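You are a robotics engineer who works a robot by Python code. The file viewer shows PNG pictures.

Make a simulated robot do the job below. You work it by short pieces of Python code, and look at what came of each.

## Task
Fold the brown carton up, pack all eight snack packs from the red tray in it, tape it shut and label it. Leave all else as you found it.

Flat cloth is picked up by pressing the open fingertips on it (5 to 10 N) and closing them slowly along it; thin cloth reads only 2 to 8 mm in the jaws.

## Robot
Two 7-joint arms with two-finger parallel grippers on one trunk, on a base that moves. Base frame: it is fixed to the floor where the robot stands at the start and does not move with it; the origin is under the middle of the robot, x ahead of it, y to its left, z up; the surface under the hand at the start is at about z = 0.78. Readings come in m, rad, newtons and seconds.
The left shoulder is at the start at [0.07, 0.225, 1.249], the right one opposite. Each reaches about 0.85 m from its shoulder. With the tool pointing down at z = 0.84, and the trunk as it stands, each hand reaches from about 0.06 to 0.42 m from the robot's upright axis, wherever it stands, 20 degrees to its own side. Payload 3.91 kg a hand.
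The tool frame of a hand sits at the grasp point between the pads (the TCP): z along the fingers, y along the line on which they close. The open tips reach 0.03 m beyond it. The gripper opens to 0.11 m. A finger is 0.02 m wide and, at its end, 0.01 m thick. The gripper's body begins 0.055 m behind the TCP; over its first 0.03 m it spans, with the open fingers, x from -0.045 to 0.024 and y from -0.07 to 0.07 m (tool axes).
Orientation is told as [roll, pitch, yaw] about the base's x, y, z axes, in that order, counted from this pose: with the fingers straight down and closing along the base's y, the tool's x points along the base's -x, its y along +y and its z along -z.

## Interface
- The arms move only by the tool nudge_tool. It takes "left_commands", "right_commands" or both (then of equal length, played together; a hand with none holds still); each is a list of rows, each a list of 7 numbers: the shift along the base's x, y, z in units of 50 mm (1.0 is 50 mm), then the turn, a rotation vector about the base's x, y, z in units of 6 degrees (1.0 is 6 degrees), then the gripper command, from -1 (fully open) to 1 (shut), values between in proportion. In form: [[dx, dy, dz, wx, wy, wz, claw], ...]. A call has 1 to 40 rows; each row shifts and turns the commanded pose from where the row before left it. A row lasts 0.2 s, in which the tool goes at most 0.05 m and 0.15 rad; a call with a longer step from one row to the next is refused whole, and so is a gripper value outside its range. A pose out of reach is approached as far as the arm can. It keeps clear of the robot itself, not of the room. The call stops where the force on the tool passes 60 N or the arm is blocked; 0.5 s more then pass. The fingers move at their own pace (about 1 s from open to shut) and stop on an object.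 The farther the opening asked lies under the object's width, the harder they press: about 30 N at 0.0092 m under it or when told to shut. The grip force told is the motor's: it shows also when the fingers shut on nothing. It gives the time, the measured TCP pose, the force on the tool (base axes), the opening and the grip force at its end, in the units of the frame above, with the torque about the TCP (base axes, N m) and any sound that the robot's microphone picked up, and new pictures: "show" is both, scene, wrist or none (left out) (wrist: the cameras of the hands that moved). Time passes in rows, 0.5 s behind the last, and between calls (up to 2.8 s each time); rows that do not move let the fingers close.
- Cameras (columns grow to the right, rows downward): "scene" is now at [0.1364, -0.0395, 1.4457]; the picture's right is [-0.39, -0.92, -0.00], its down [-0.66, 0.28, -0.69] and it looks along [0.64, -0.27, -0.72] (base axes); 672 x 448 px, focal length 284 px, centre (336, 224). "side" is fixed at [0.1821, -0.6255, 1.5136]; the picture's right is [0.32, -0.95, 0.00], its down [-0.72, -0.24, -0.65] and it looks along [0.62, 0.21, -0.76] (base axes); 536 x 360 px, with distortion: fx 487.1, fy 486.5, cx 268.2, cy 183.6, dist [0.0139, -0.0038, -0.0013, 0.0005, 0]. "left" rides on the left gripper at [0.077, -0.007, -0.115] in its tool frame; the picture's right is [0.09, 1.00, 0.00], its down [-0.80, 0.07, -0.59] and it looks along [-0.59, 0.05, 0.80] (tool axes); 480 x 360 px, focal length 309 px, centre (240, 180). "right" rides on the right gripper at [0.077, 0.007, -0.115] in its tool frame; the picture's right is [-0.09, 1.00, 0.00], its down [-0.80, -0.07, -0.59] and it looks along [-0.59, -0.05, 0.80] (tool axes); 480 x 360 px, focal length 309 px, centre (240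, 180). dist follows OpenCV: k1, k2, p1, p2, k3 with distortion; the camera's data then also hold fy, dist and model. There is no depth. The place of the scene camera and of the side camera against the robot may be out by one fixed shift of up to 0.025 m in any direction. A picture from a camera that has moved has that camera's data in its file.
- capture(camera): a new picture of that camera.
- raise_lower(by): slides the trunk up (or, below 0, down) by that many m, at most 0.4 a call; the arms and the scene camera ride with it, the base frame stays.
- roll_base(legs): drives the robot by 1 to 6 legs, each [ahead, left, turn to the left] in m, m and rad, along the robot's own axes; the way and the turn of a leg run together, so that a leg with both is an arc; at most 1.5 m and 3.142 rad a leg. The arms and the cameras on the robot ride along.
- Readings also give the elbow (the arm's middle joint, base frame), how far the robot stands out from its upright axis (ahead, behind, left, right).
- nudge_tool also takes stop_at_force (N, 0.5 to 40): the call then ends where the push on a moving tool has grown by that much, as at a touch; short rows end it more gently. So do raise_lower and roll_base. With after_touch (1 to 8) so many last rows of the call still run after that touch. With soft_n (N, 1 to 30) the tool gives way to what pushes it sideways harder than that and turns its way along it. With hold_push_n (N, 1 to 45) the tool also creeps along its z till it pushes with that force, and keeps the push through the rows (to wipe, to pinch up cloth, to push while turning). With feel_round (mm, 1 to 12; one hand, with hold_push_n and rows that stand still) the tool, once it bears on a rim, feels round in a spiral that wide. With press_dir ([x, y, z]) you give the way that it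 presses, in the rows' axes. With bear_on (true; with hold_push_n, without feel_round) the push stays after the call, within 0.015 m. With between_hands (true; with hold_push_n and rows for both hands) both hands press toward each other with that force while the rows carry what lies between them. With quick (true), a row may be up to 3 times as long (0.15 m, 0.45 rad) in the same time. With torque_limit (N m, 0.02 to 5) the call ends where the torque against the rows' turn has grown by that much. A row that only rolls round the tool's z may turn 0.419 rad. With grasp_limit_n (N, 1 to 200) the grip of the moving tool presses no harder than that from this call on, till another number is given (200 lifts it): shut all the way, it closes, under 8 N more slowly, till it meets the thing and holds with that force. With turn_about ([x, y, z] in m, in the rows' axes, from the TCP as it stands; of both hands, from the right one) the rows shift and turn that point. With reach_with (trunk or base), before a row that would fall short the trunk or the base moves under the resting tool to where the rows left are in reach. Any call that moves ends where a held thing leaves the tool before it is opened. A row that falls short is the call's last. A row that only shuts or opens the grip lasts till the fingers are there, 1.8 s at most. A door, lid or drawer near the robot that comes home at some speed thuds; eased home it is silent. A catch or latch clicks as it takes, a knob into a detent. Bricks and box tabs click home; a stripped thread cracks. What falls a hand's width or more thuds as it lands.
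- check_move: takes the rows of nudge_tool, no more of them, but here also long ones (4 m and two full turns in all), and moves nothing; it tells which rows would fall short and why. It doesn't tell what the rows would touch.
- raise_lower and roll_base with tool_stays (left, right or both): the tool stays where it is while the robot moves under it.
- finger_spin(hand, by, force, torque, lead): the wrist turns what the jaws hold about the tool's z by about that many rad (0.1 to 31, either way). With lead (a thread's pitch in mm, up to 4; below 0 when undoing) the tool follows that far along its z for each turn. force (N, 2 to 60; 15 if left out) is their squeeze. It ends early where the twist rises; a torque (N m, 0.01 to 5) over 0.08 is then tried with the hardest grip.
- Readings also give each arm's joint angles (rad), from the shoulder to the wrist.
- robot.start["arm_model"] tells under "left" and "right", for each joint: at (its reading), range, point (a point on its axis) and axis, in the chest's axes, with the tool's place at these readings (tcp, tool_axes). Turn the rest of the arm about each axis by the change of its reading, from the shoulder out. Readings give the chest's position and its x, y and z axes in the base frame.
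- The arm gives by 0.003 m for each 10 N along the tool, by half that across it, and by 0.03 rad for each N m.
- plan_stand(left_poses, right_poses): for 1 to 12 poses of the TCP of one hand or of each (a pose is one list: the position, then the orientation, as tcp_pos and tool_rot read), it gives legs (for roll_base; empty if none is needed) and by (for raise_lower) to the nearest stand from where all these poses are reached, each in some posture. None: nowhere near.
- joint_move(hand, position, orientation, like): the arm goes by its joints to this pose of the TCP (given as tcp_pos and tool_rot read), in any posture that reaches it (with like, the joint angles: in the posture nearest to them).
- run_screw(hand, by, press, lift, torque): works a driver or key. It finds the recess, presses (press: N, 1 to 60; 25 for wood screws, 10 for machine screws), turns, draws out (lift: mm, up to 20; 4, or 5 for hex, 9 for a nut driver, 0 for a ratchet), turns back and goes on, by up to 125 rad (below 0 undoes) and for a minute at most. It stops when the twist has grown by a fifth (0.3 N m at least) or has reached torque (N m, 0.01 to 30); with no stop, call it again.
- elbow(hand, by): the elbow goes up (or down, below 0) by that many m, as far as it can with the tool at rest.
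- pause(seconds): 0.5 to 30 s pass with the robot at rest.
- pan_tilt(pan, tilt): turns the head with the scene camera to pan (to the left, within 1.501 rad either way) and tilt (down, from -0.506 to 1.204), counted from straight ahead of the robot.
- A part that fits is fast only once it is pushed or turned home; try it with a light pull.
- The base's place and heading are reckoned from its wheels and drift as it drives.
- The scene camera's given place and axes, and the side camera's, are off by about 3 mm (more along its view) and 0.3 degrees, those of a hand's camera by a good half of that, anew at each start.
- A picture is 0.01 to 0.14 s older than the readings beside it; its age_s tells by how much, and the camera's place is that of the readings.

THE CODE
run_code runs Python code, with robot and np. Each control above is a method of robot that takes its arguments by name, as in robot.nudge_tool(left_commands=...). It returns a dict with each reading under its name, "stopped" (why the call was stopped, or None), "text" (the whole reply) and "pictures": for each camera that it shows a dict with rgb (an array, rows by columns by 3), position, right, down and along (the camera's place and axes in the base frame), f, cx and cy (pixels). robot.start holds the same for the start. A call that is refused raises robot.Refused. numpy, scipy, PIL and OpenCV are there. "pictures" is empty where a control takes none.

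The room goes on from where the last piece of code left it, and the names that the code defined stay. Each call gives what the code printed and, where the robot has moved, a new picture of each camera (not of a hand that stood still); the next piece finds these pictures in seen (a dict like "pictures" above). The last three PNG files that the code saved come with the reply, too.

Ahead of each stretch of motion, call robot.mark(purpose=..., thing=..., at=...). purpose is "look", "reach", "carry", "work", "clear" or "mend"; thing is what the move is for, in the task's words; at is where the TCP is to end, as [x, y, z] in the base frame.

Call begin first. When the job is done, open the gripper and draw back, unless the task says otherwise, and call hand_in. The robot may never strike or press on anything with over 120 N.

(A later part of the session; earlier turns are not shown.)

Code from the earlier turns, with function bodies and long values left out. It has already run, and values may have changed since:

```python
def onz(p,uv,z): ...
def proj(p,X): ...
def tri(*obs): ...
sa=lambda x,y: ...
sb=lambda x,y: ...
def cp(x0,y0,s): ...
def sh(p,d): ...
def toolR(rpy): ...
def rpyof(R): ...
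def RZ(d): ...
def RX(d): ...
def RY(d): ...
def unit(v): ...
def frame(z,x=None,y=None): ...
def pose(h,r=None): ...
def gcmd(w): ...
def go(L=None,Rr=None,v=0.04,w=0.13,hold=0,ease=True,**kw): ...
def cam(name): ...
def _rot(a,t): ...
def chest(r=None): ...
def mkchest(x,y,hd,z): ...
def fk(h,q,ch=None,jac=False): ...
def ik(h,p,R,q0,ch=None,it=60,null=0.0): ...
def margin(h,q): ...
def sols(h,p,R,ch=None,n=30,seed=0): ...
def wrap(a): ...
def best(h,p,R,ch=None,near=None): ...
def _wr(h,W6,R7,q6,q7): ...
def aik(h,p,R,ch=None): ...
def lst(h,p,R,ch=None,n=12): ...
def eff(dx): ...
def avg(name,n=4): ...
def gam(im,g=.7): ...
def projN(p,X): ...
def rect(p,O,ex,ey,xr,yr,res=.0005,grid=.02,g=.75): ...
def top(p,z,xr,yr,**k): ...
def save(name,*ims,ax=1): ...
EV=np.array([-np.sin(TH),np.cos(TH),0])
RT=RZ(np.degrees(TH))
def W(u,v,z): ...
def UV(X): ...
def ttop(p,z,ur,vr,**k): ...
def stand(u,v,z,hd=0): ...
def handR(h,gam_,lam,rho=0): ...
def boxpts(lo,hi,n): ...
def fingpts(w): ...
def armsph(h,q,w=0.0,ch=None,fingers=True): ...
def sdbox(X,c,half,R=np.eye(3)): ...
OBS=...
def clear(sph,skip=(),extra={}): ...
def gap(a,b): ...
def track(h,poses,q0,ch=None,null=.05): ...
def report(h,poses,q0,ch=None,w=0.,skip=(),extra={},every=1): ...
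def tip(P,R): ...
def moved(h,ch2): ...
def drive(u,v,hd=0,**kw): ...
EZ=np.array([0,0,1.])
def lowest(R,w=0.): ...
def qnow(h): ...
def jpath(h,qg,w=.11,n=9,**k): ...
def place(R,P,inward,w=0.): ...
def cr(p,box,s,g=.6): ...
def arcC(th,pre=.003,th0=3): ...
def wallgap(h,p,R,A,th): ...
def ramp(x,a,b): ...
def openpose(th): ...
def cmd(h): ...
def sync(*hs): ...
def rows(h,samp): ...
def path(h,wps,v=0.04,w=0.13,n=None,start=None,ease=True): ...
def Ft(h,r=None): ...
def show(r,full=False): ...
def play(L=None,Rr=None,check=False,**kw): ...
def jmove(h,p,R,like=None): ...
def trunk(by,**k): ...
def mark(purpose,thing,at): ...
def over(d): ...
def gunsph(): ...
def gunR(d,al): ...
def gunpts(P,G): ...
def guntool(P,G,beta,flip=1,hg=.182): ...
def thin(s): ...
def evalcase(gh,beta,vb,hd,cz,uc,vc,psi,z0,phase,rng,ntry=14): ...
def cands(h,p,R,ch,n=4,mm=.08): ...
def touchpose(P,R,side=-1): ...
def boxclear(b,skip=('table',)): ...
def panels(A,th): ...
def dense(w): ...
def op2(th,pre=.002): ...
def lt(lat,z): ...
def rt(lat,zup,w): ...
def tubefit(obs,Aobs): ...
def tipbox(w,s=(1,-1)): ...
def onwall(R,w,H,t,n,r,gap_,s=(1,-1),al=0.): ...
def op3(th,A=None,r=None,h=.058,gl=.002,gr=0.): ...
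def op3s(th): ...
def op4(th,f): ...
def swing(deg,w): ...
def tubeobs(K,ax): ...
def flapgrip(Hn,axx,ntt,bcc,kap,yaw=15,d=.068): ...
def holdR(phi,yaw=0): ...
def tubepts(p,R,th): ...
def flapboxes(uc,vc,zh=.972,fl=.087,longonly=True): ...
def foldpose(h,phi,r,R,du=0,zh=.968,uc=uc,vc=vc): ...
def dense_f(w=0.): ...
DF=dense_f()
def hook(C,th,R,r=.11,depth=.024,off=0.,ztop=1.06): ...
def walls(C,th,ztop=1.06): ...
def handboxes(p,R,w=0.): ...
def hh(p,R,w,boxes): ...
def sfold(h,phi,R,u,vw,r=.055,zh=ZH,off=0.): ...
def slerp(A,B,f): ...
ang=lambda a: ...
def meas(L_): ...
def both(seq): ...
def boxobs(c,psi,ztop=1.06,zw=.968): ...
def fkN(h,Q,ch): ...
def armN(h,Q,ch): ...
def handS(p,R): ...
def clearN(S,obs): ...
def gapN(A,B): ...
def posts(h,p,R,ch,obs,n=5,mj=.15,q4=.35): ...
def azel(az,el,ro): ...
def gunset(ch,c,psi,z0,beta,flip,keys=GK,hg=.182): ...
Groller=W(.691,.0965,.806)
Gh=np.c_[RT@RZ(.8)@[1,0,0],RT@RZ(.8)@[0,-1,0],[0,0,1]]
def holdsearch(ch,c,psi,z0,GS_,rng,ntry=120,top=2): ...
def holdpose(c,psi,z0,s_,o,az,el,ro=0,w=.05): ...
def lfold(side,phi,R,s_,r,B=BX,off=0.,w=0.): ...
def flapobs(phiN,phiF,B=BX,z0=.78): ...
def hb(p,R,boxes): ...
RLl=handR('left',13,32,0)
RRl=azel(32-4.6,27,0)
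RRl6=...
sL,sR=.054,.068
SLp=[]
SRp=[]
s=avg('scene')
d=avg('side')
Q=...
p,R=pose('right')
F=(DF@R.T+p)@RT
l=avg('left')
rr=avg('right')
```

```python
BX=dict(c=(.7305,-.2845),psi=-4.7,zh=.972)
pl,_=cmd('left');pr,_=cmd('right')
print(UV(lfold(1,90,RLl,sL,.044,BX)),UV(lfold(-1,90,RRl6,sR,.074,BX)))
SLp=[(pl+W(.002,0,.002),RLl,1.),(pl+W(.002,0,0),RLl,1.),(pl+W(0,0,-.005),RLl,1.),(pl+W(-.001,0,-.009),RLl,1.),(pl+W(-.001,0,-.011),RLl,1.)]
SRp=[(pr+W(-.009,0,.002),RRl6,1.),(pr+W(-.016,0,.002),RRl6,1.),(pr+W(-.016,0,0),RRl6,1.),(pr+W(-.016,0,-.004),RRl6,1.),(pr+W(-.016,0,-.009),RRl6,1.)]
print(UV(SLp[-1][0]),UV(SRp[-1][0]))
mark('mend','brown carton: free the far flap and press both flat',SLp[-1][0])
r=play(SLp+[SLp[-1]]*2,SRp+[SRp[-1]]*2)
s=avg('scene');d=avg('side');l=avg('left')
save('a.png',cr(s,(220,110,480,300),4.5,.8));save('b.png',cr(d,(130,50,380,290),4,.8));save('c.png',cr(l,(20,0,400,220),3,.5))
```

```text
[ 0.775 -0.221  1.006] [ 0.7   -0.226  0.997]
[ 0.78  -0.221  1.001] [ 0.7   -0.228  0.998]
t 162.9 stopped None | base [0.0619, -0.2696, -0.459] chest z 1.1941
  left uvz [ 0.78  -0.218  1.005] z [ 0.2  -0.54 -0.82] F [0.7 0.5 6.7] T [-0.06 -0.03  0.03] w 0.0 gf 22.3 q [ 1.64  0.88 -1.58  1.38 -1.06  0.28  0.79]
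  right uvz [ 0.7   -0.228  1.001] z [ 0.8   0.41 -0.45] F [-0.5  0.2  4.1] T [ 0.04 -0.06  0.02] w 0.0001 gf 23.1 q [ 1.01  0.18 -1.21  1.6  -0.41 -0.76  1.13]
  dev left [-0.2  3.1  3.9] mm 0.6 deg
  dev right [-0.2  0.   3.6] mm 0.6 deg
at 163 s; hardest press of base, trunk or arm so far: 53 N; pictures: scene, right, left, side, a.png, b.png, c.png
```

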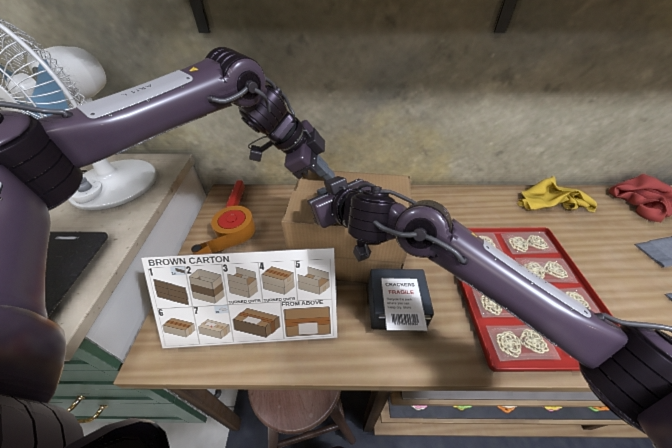

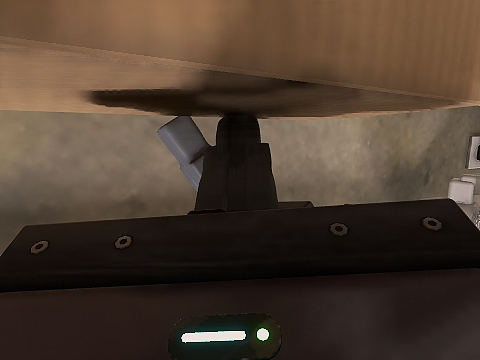

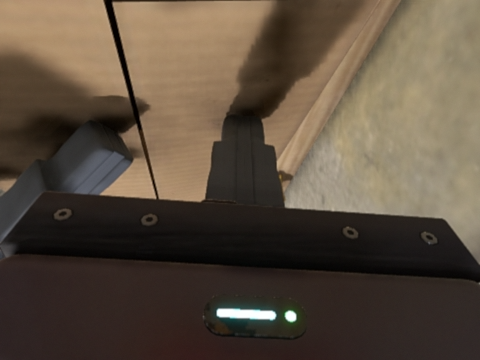

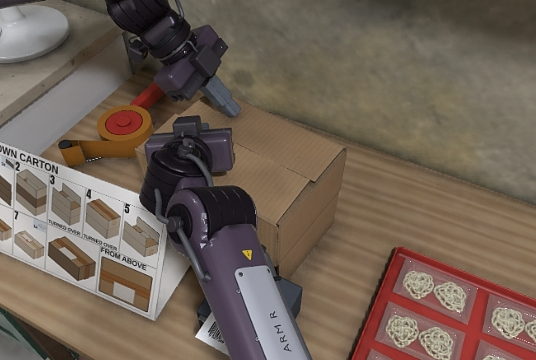

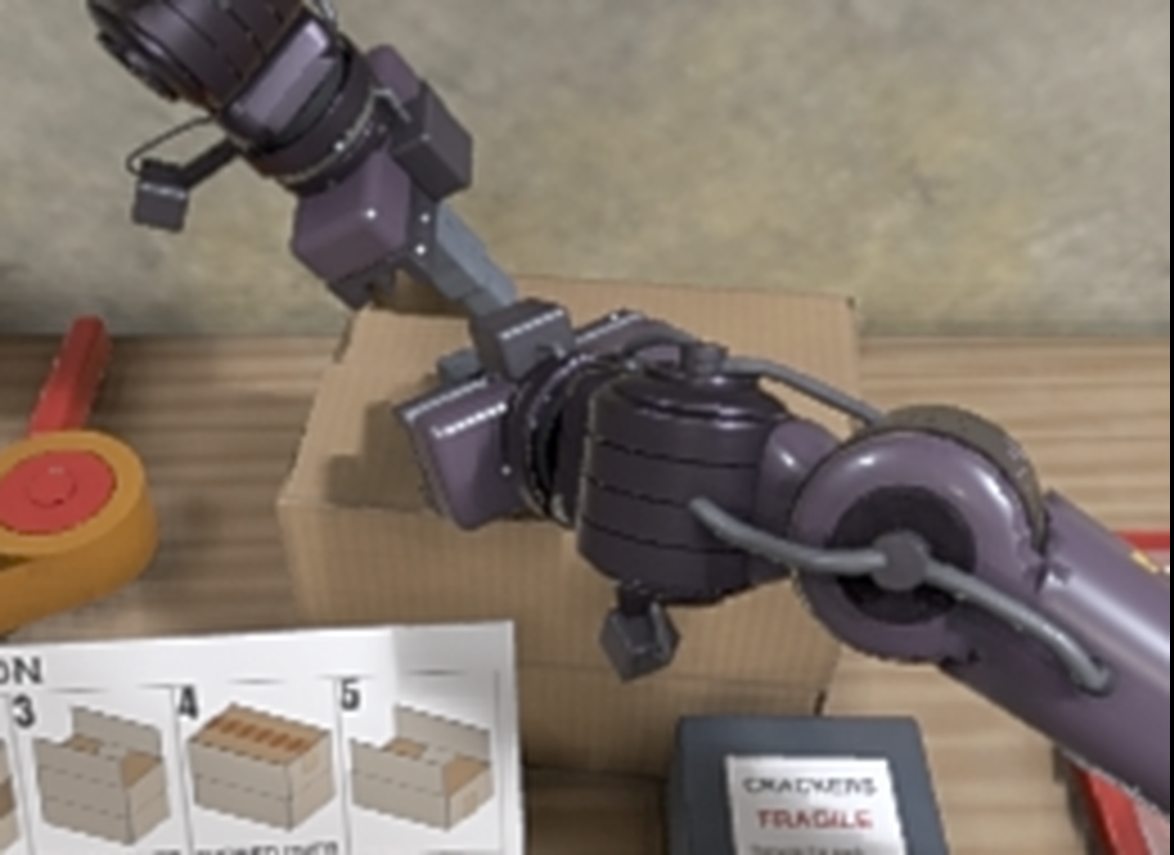

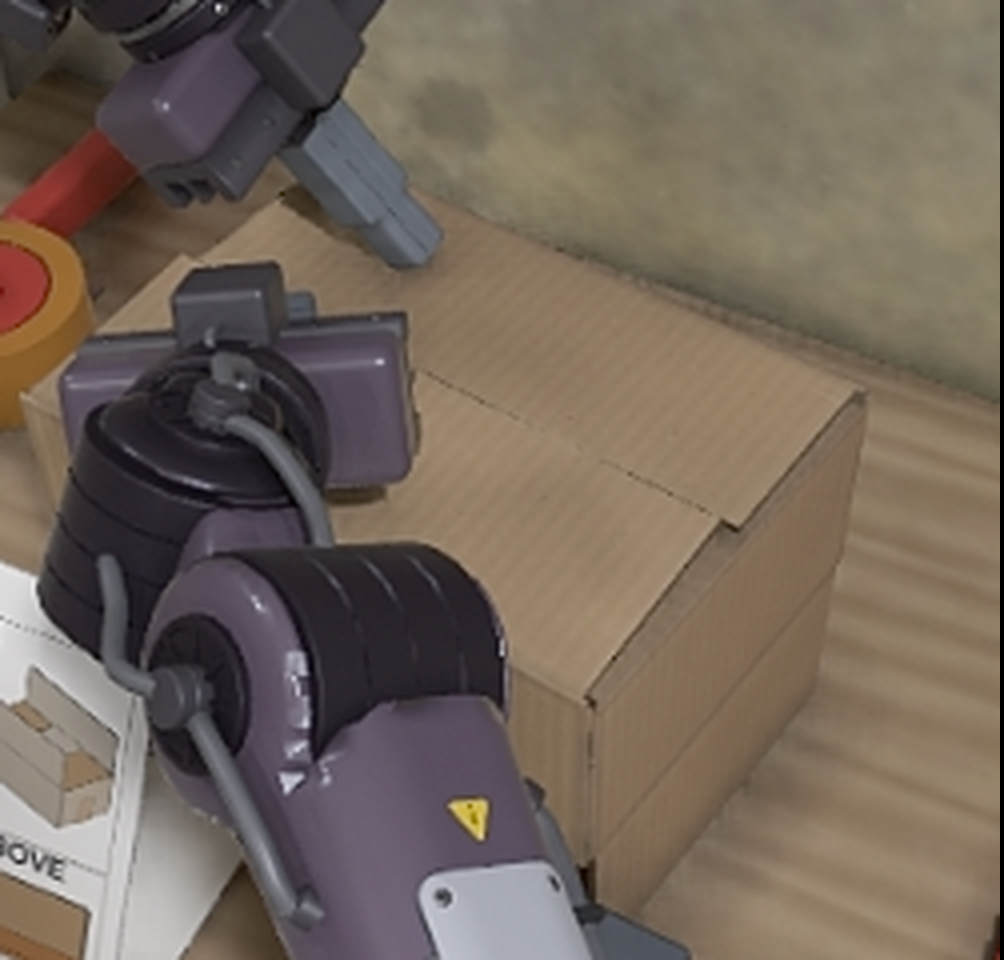

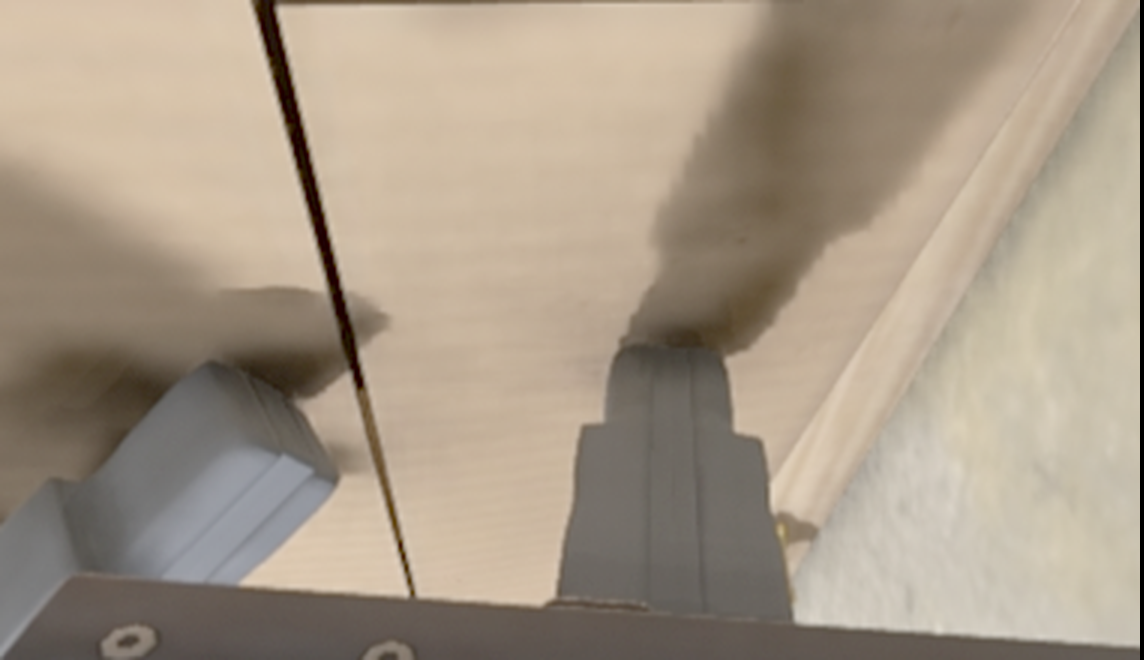

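```python
pl,_=cmd('left');pr,_=cmd('right');dS=RT@RZ(-4.7)@np.array([0,1.,0]);lS=np.cross(dS,EZ)
SLp=[(pl+f*.0055*dS,RLl,1.) for f in(.4,.8,1,1)];SRp=[(pr-f*.0045*dS-f*.002*EZ,RRl6,1.) for f in(.4,.8,1,1)]
mark('work','brown carton: square it with the flaps shut',SLp[-1][0])
r=play(SLp,SRp)
s=avg('scene');d=avg('side');l=avg('left')
save('b.png',cr(d,(240,130,360,240),8,.8),cr(l,(40,0,260,120),4,.5))
```

```text
t 164.0 stopped None | base [0.0618, -0.2697, -0.459] chest z 1.1941
  left uvz [ 0.78  -0.217  1.005] z [ 0.19 -0.54 -0.82] F [ 0.2 -4.7  5.9] T [-0.17  0.02  0.02] w 0.0 gf 22.4 q [ 1.64  0.89 -1.58  1.37 -1.06  0.29  0.78]
  right uvz [ 0.7   -0.232  0.999] z [ 0.8   0.41 -0.45] F [-0.7  0.8  3.9] T [ 0.05 -0.06 -0.01] w 0.0001 gf 22.8 q [ 1.    0.19 -1.21  1.6  -0.41 -0.76  1.13]
  dev left [-0.9 -0.8  3.5] mm 0.8 deg
  dev right [0.4 0.1 2.8] mm 0.5 deg
at 164 s; hardest press of base, trunk or arm so far: 53 N; pictures: scene, right, side, b.png
```

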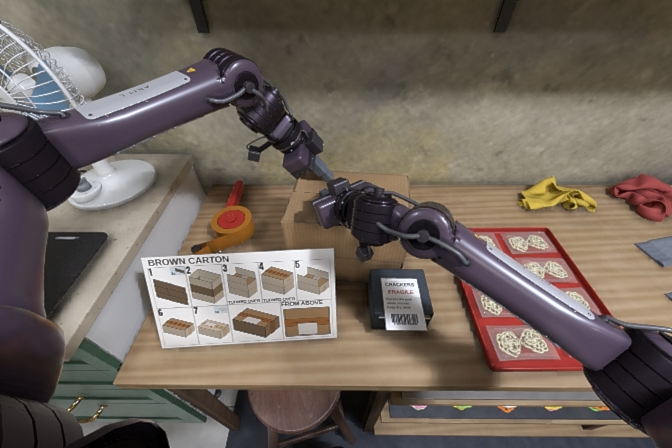

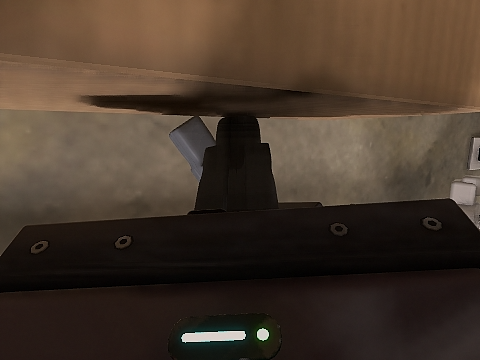

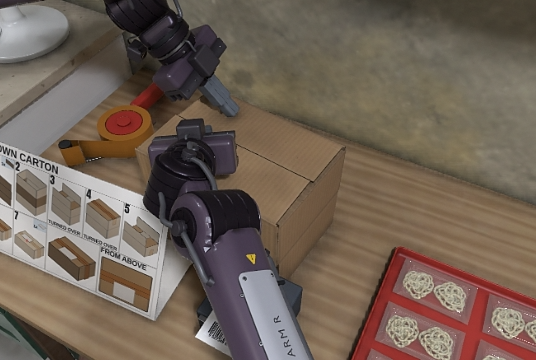

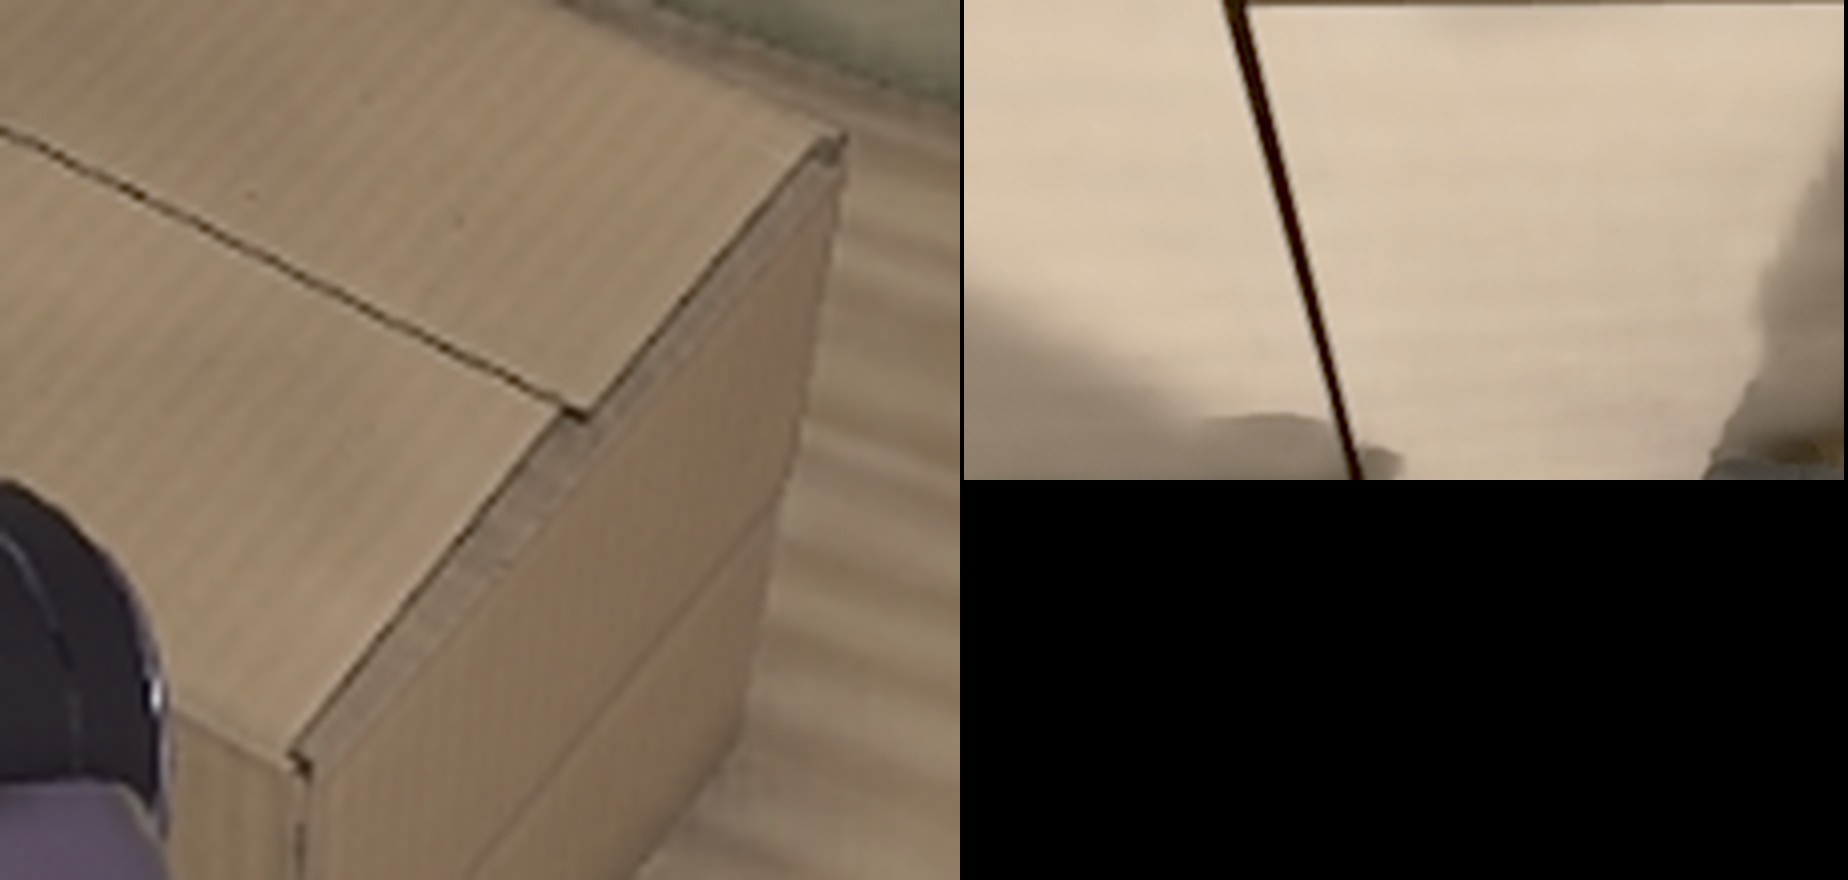

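```python
pr,_=cmd('right')
sy=np.sign(RRl6[:,1]@EV)   # tool y side of the left finger
def offs(R,w): return R@np.array([.01,sy*(w/2+.0055),.03])
Pf=pr+offs(RRl6,0)
SRp=[]
for k,w_ in enumerate((.008,.02,.032,.044,.054,.06)):
    SRp.append((Pf-offs(RRl6,w_)-dS*.003*min(1,(k+1)/3),RRl6,gcmd(w_)))
for f in(.5,1):
    R_=slerp(RRl6,RRl,f);SRp.append((Pf-offs(R_,.06)-dS*.003-f*.006*EZ,R_,gcmd(.06)))
F=(dense_f(.06)@RRl.T+SRp[-1][0]);F=F[F[:,2]<F[:,2].min()+.0008]-W(*BX['c'],0);print(np.c_[F@dS,F@lS,F[:,2]])
print(hh(SRp[-1][0],RRl,.06,handboxes(*pose('left'))),hb(SRp[-1][0],RRl,{**flapobs(90,90,BX),'card':OBS['card']}))
mark('work','brown carton: hold both long flaps shut',SRp[-1][0])
r=play(None,SRp+[SRp[-1]]*3)
s=avg('scene');d=avg('side');l=avg('left')
save('a.png',cr(s,(220,110,480,300),4.5,.8));save('b.png',cr(d,(130,50,380,290),4,.8));save('c.png',cr(l,(20,0,400,220),3,.5))
```

```text
[[ 0.057 -0.016  0.967]
 [ 0.067 -0.022  0.967]
 [-0.003  0.022  0.967]
 [ 0.006  0.016  0.967]]
(0.03, 'b-body') (0.017, 'box')
t 166.3 stopped None | base [0.0619, -0.2696, -0.459] chest z 1.1941
  left uvz [ 0.78  -0.216  1.004] z [ 0.2  -0.54 -0.82] F [ 0.5 -3.7  4.1] T [-0.16  0.01  0.02] w 0.0 gf 22.4 q [ 1.64  0.89 -1.58  1.37 -1.06  0.29  0.78]
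  right uvz [ 0.714 -0.264  0.996] z [ 0.8   0.42 -0.44] F [0.  0.1 8.4] T [ 0.18 -0.14  0.  ] w 0.0601 gf 0.1 q [ 0.96  0.23 -1.14  1.59 -0.42 -0.7   1.17]
  dev right [ 0.3 -0.7  7. ] mm 1.0 deg
at 166 s; hardest press of base, trunk or arm so far: 53 N; pictures: scene, right, side, a.png, b.png, c.png
```

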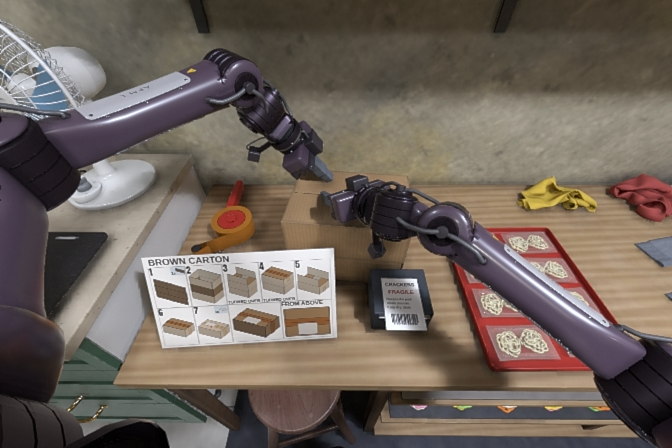

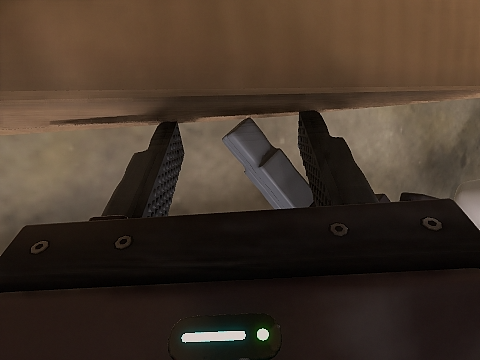

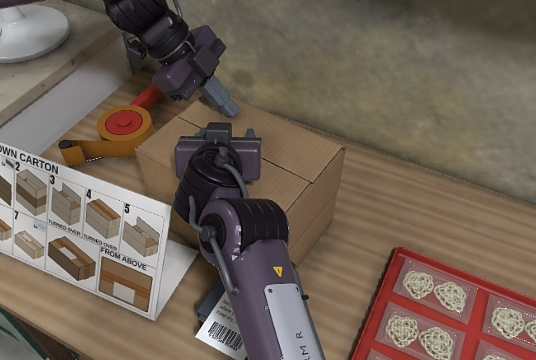

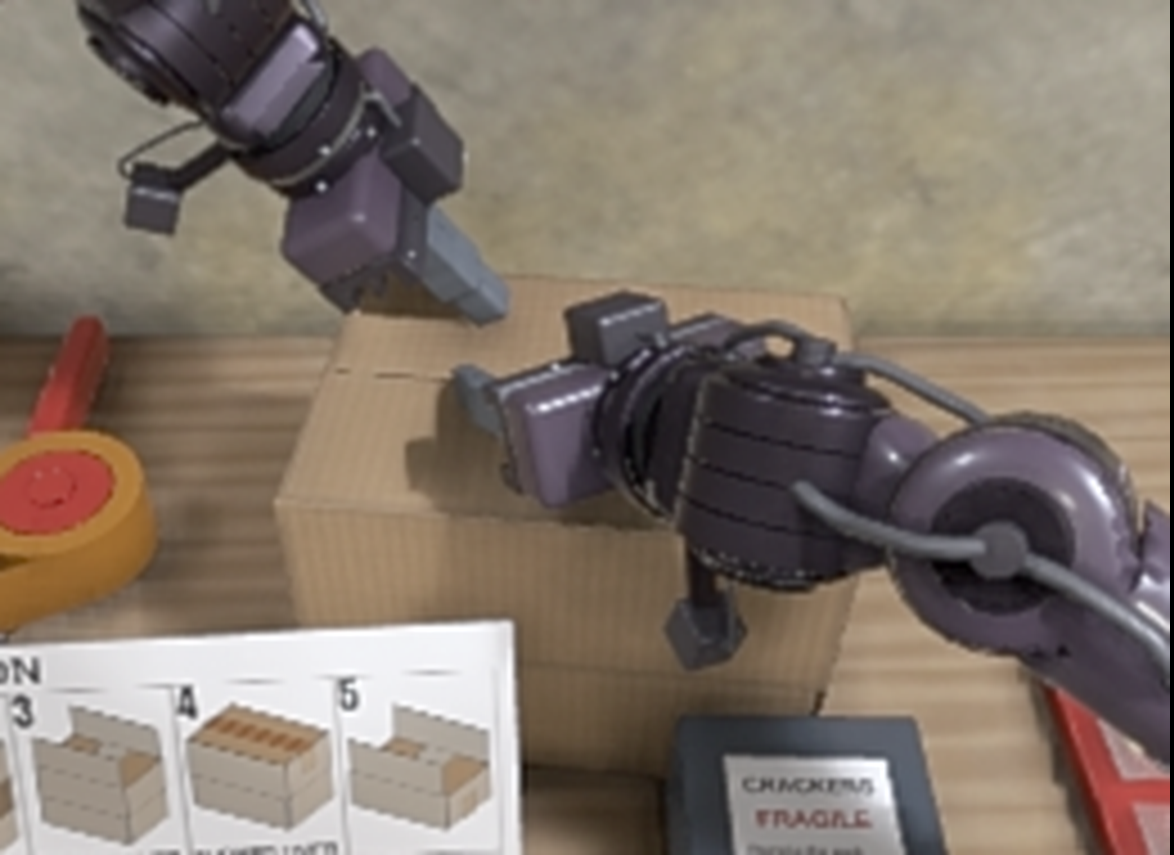

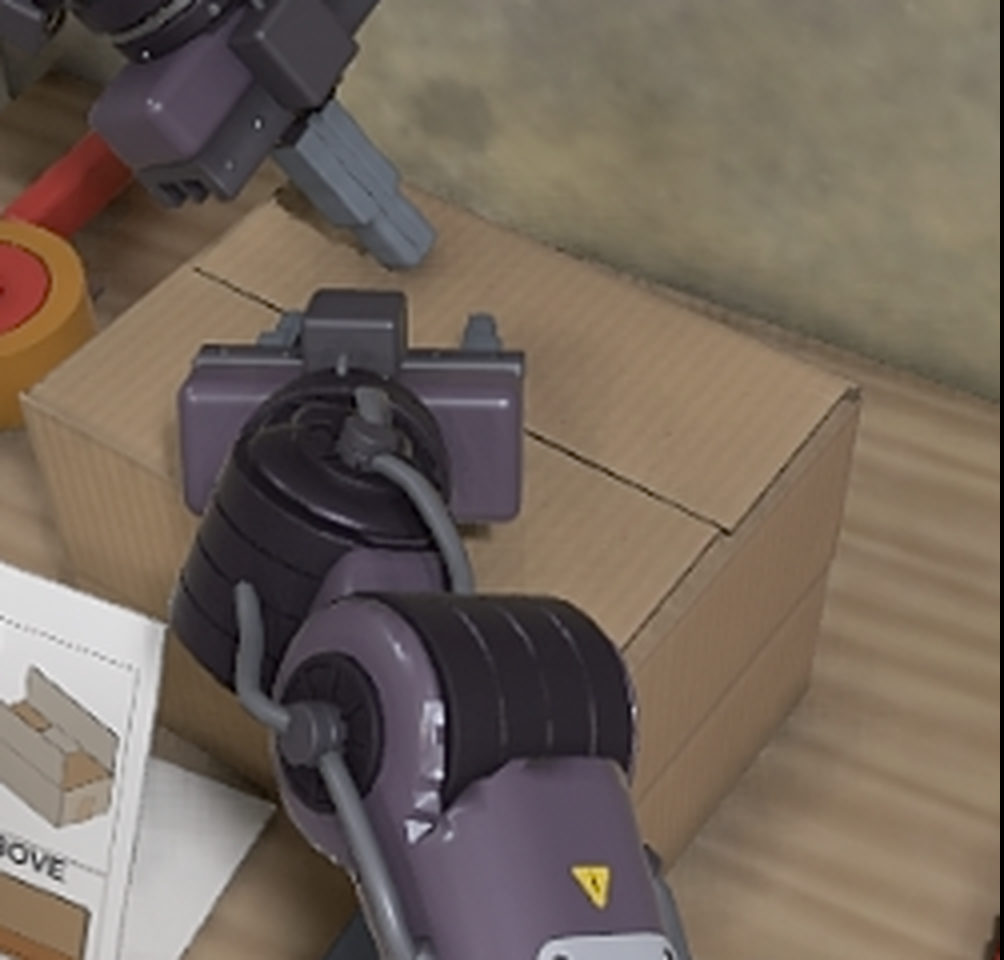

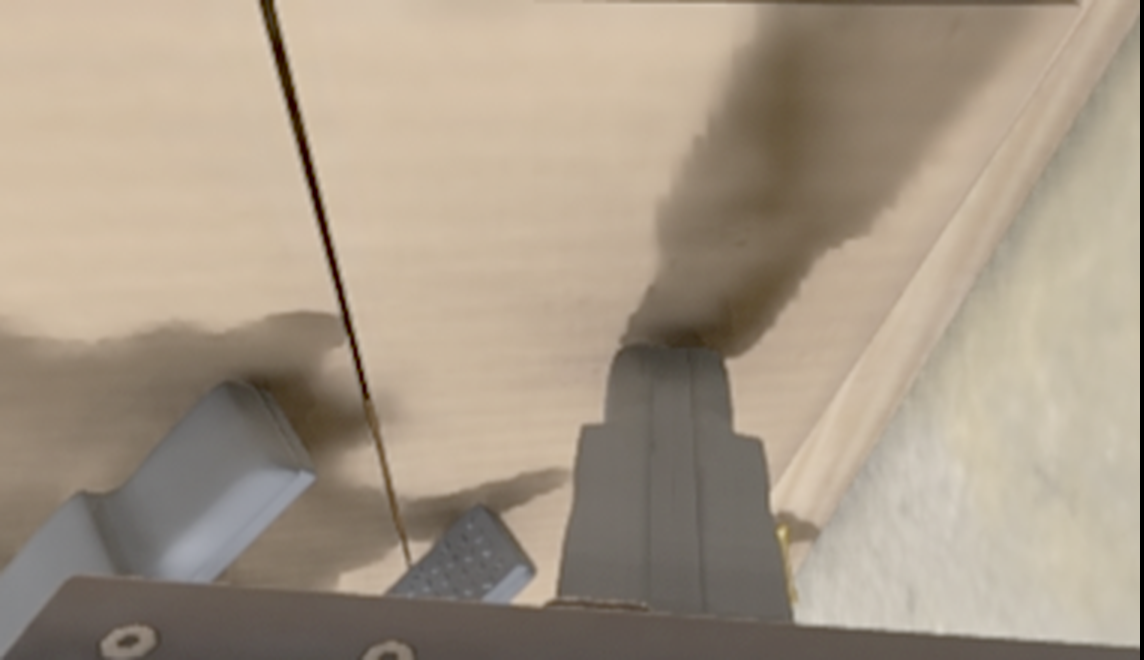

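```python
pG,RG=guntool(Groller,Gh,20,-1,.192);pG=pG+.0105*EZ
print(UV(pG),(RT.T@RG).round(2))
pl,Rl=cmd('left');pre=pG-.06*RG[:,2]
SLp=path('left',[(pl+W(0,.012,.03),slerp(Rl,RG,.08),0.),(W(.815,-.09,1.02),slerp(Rl,RG,.55),.02),(W(.845,.04,.94),slerp(Rl,RG,.95),.05),(pre,RG,.05)],v=.042,w=.14)
SL2=path('left',[(pG,RG,.05)],start=(pre,RG,gcmd(.05)))
SR_=armsph('right',qnow('right'),.06);fo=flapobs(90,90,BX)
t=track('left',[x[:2] for x in SLp+SL2],qnow('left'))
for x,(q,e) in zip(SLp+SL2,t): wd=(1-x[2])*.055;sp=armsph('left',q,wd);print(UV(x[0]),q.round(2),round(e,3),clear(sp,('handle',),fo),round(gap(sp,SR_),3))
r=play(SLp+SL2,None,check=True)
```

```text
[0.883 0.064 0.817] [[ 0.94  0.01  0.34]
 [ 0.01 -1.    0.  ]
 [ 0.34  0.   -0.94]]
[ 0.781 -0.21   1.016] [ 1.69  0.88 -1.6   1.35 -1.12  0.31  0.72] 0.0 (0.01, 'farF') 0.035
[ 0.784 -0.195  1.03 ] [ 1.76  0.86 -1.64  1.3  -1.2   0.34  0.57] 0.0 (0.024, 'farF') 0.048
[ 0.789 -0.176  1.029] [ 1.8   0.84 -1.69  1.25 -1.23  0.36  0.41] 0.0 (0.021, 'farF') 0.058
[ 0.795 -0.157  1.027] [ 1.83  0.82 -1.75  1.2  -1.27  0.37  0.24] 0.0 (0.02, 'farF') 0.071
[ 0.801 -0.138  1.025] [ 1.86  0.81 -1.8   1.15 -1.29  0.38  0.08] 0.0 (0.025, 'farF') 0.09
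[ 0.806 -0.119  1.023] [ 1.88  0.8  -1.86  1.12 -1.3   0.38 -0.07] 0.0 (0.033, 'farF') 0.111
[ 0.812 -0.1    1.021] [ 1.91  0.79 -1.91  1.09 -1.31  0.37 -0.22] 0.0 (0.044, 'box') 0.13
[ 0.818 -0.078  1.013] [ 1.92  0.8  -1.96  1.07 -1.29  0.35 -0.36] 0.0 (0.059, 'box') 0.142
[ 0.824 -0.052  0.997] [ 1.91  0.82 -2.01  1.07 -1.25  0.32 -0.5 ] 0.0 (0.08, 'box') 0.14
[ 0.83  -0.027  0.981] [ 1.91  0.84 -2.06  1.07 -1.21  0.29 -0.64] 0.0 (0.09, 'farF') 0.144
[ 0.835 -0.001  0.966] [ 1.9   0.87 -2.11  1.07 -1.15  0.26 -0.77] 0.0 (0.093, 'gun') 0.156
[0.841 0.024 0.95 ] [ 1.89  0.89 -2.15  1.07 -1.08  0.23 -0.91] 0.0 (0.075, 'fan') 0.176
[0.849 0.045 0.927] [ 1.85  0.9  -2.19  1.04 -1.    0.21 -1.01] 0.0 (0.057, 'gun') 0.194
[0.858 0.058 0.891] [ 1.76  0.87 -2.21  0.96 -0.9   0.23 -1.05] 0.0 (0.025, 'gun') 0.211
[0.863 0.064 0.873] [ 1.71  0.85 -2.22  0.91 -0.85  0.25 -1.07] 0.0 (0.017, 'gun') 0.222
[0.868 0.064 0.859] [ 1.66  0.82 -2.22  0.85 -0.82  0.27 -1.07] 0.0 (0.017, 'gun') 0.225
[0.878 0.064 0.831] [ 1.56  0.74 -2.22  0.7  -0.76  0.33 -1.07] 0.0 (0.017, 'gun') 0.226
[0.883 0.064 0.817] [ 1.5   0.69 -2.22  0.61 -0.73  0.37 -1.06] 0.0 (0.005, 'table') 0.22
every row is in reach
at 166 s; hardest press of base, trunk or arm so far: 53 N; pictures: scene, side
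```

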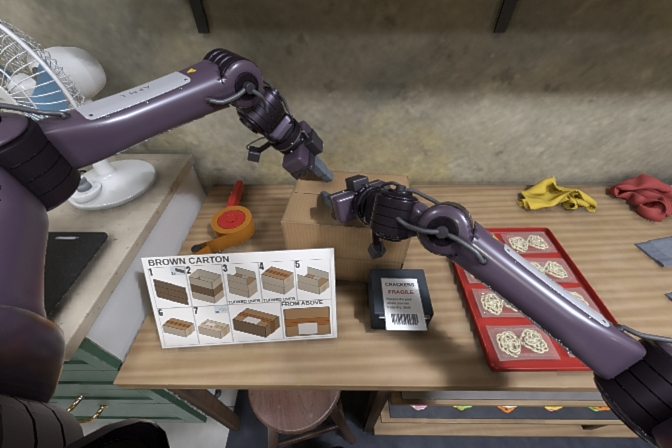

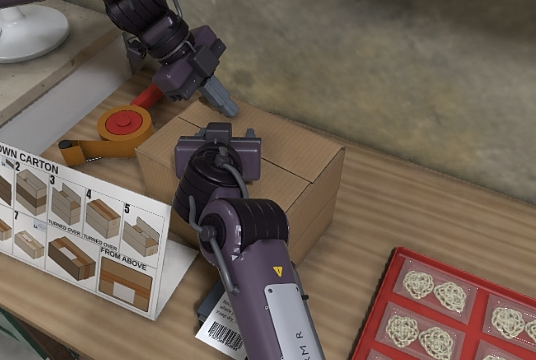

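```python
pr,_=cmd('right');RRh=RRl@RZ(1.0)
SRp=[(pr-.0025*EZ,slerp(RRl,RRh,.6),gcmd(.06)),(pr-.005*EZ,RRh,gcmd(.06))]
mark('reach','tape gun',pre)
r=play([(pl,Rl,1.)]+SLp,SRp)
r=show(robot.pause(seconds=.5)) if False else r
s=avg('scene');d=avg('side');l=avg('left')
save('a.png',cr(s,(150,80,480,300),3.5,.8));save('b.png',cr(d,(40,0,380,290),3.3,.8));save('c.png',cr(l,(60,0,420,240),3,.7))
```

```text
t 170.5 stopped None | base [0.0618, -0.2696, -0.459] chest z 1.1928
  left uvz [0.861 0.068 0.873] z [ 0.34  0.01 -0.94] F [ 0.4  0.3 -0.1] T [0.   0.03 0.02] w 0.0498 gf 0.1 q [ 1.67  0.85 -2.16  0.87 -0.87  0.24 -1.11]
  right uvz [ 0.713 -0.263  0.995] z [ 0.8   0.41 -0.43] F [ 0.2 -0.1 15.1] T [-0.08 -0.4   0.02] w 0.0598 gf 0.1 q [ 0.96  0.24 -1.14  1.6  -0.39 -0.7   1.16]
  dev left [-2.3  4.1 -0.3] mm 0.4 deg
  dev right [ 0.  -0.3 10.9] mm 1.6 deg
at 171 s; hardest press of base, trunk or arm so far: 53 N; pictures: scene, left, side, a.png, b.png, c.png
```

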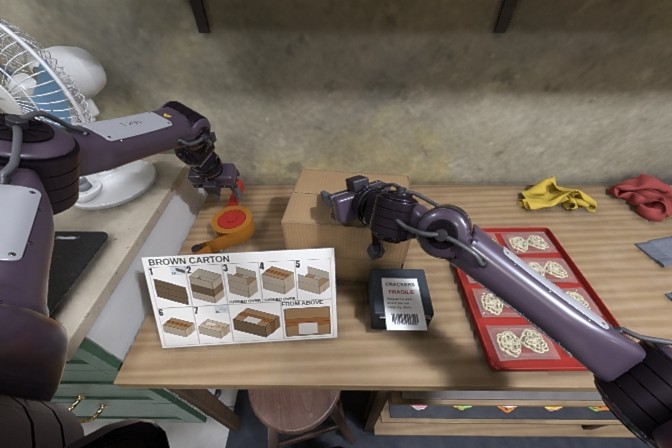

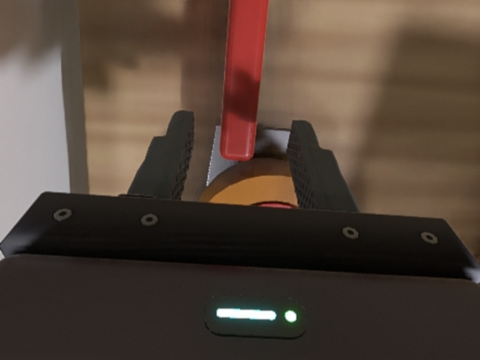

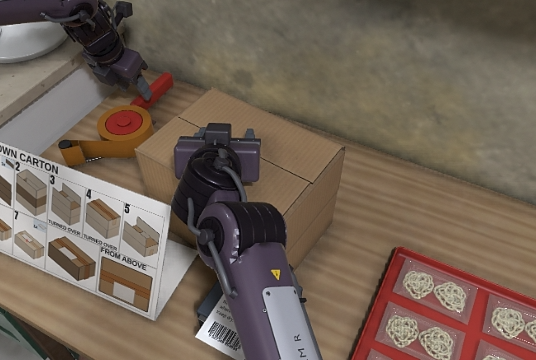

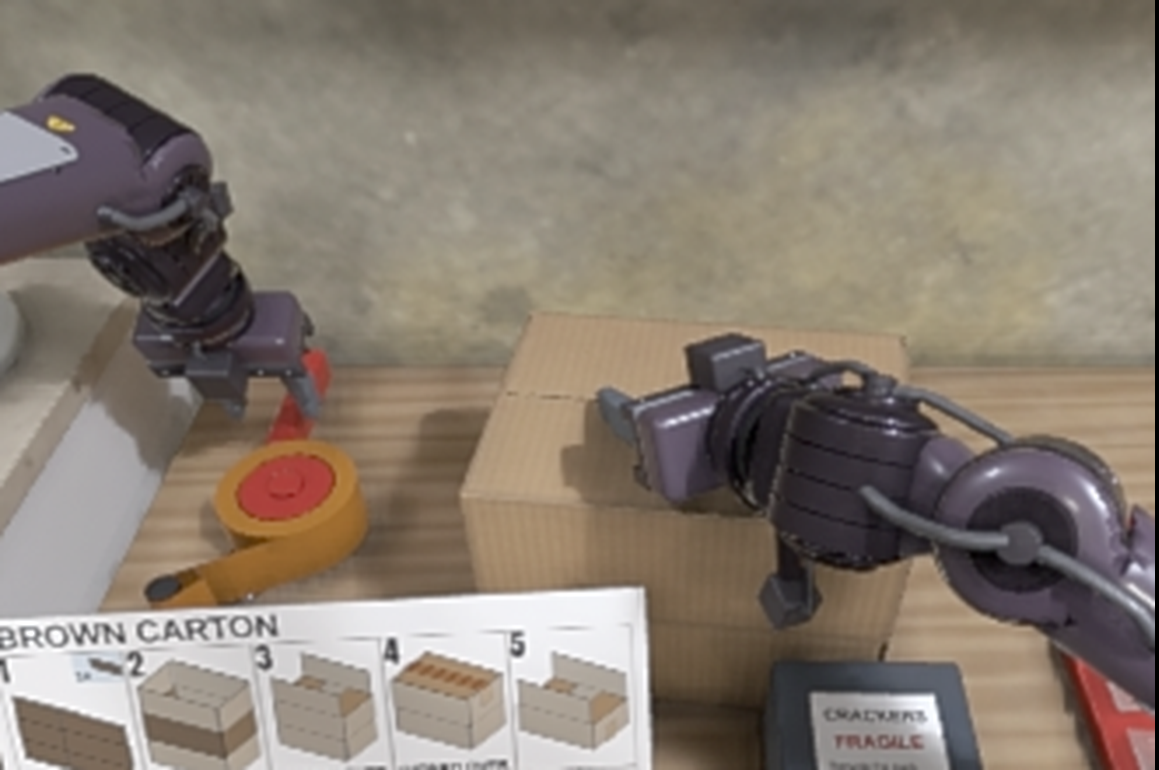

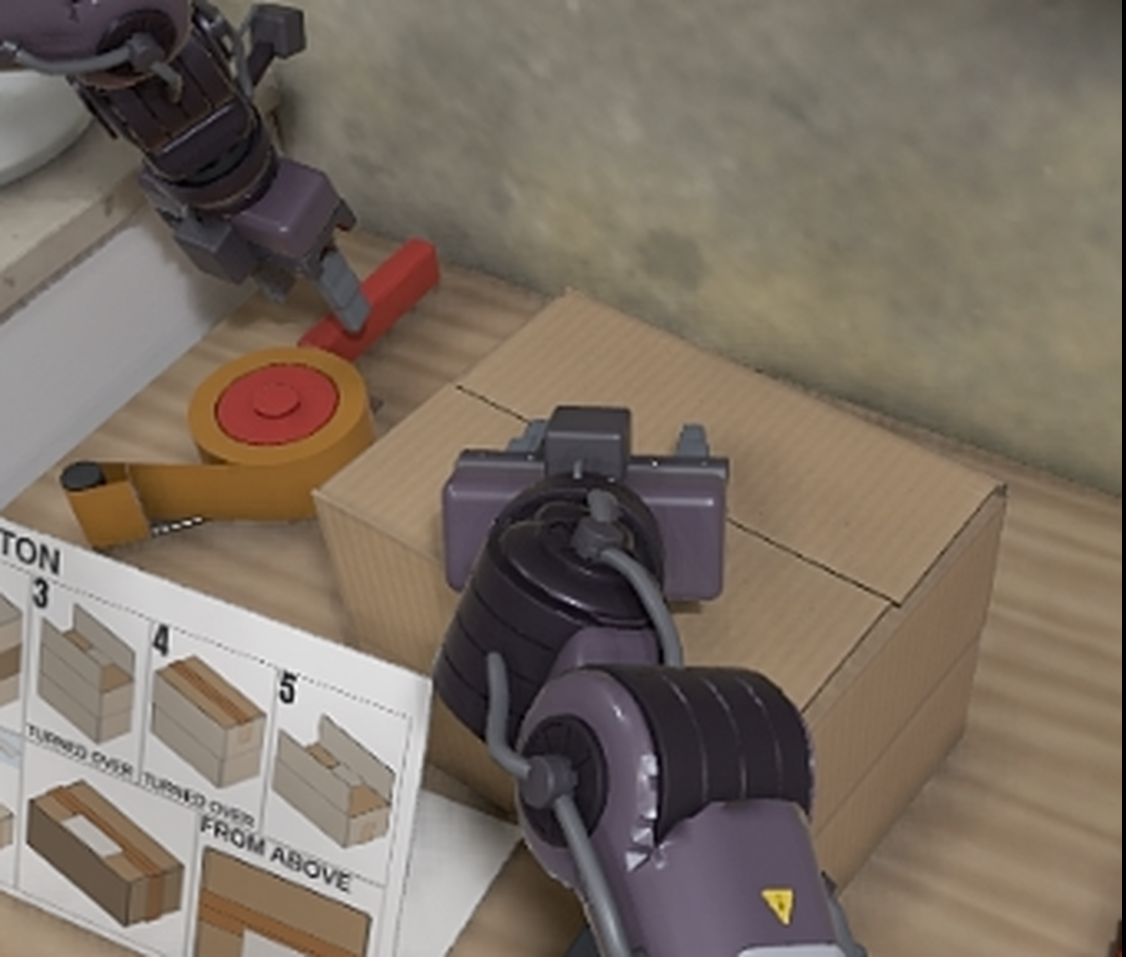

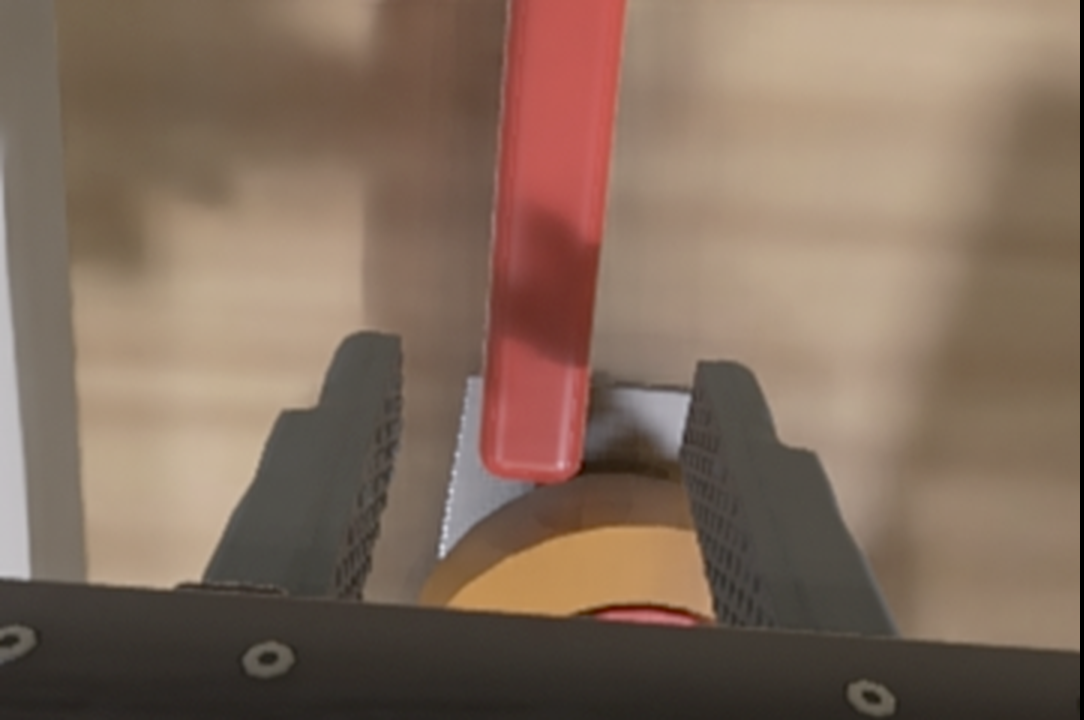

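```python
c_=cp(60,0,3)
for nm,px,z in(('hL0',(508,5),.823),('hR0',(626,5),.823),('hL1',(483,430),.823),('hR1',(585,435),.823),('hend',(530,478),.823),('plateL',(468,378),.783),('plateR',(690,388),.783),('plateL2',(440,555),.783),('rolltop',(600,526),.832),('rollbot',(610,473),.784)):
    print(nm,UV(onz(l,c_(*px),z)))
b_=cp(40,0,3.3)
for nm,px,z in(('hub',(275,398),.837),('roller',(82,474),.832),('hendtop',(420,243),.823),('plate',(381,404),.783)): print(nm,UV(onz(d,b_(*px),z)))
print(UV(tri((l,c_(530,478)),(d,b_(316,352)))[0]))
save('a.png',cr(d,(120,60,185,135),12,.7),ttop(l,.823,(.82,1.0),(.0,.12),res=.0002,grid=.01))
```

```text
hL0 [0.938 0.079 0.823]
hR0 [0.941 0.058 0.823]
hL1 [0.863 0.077 0.823]
hR1 [0.864 0.056 0.823]
hend [0.854 0.066 0.823]
plateL [0.868 0.082 0.783]
plateR [0.871 0.028 0.783]
plateL2 [0.823 0.085 0.783]
rolltop [0.848 0.052 0.832]
rollbot [0.848 0.045 0.784]
hub [0.796 0.037 0.837]
roller [0.693 0.097 0.832]
hendtop [0.978 0.066 0.823]
plate [0.866 0.022 0.783]
[0.855 0.063 0.818]
at 171 s; hardest press of base, trunk or arm so far: 53 N; pictures: a.png
```

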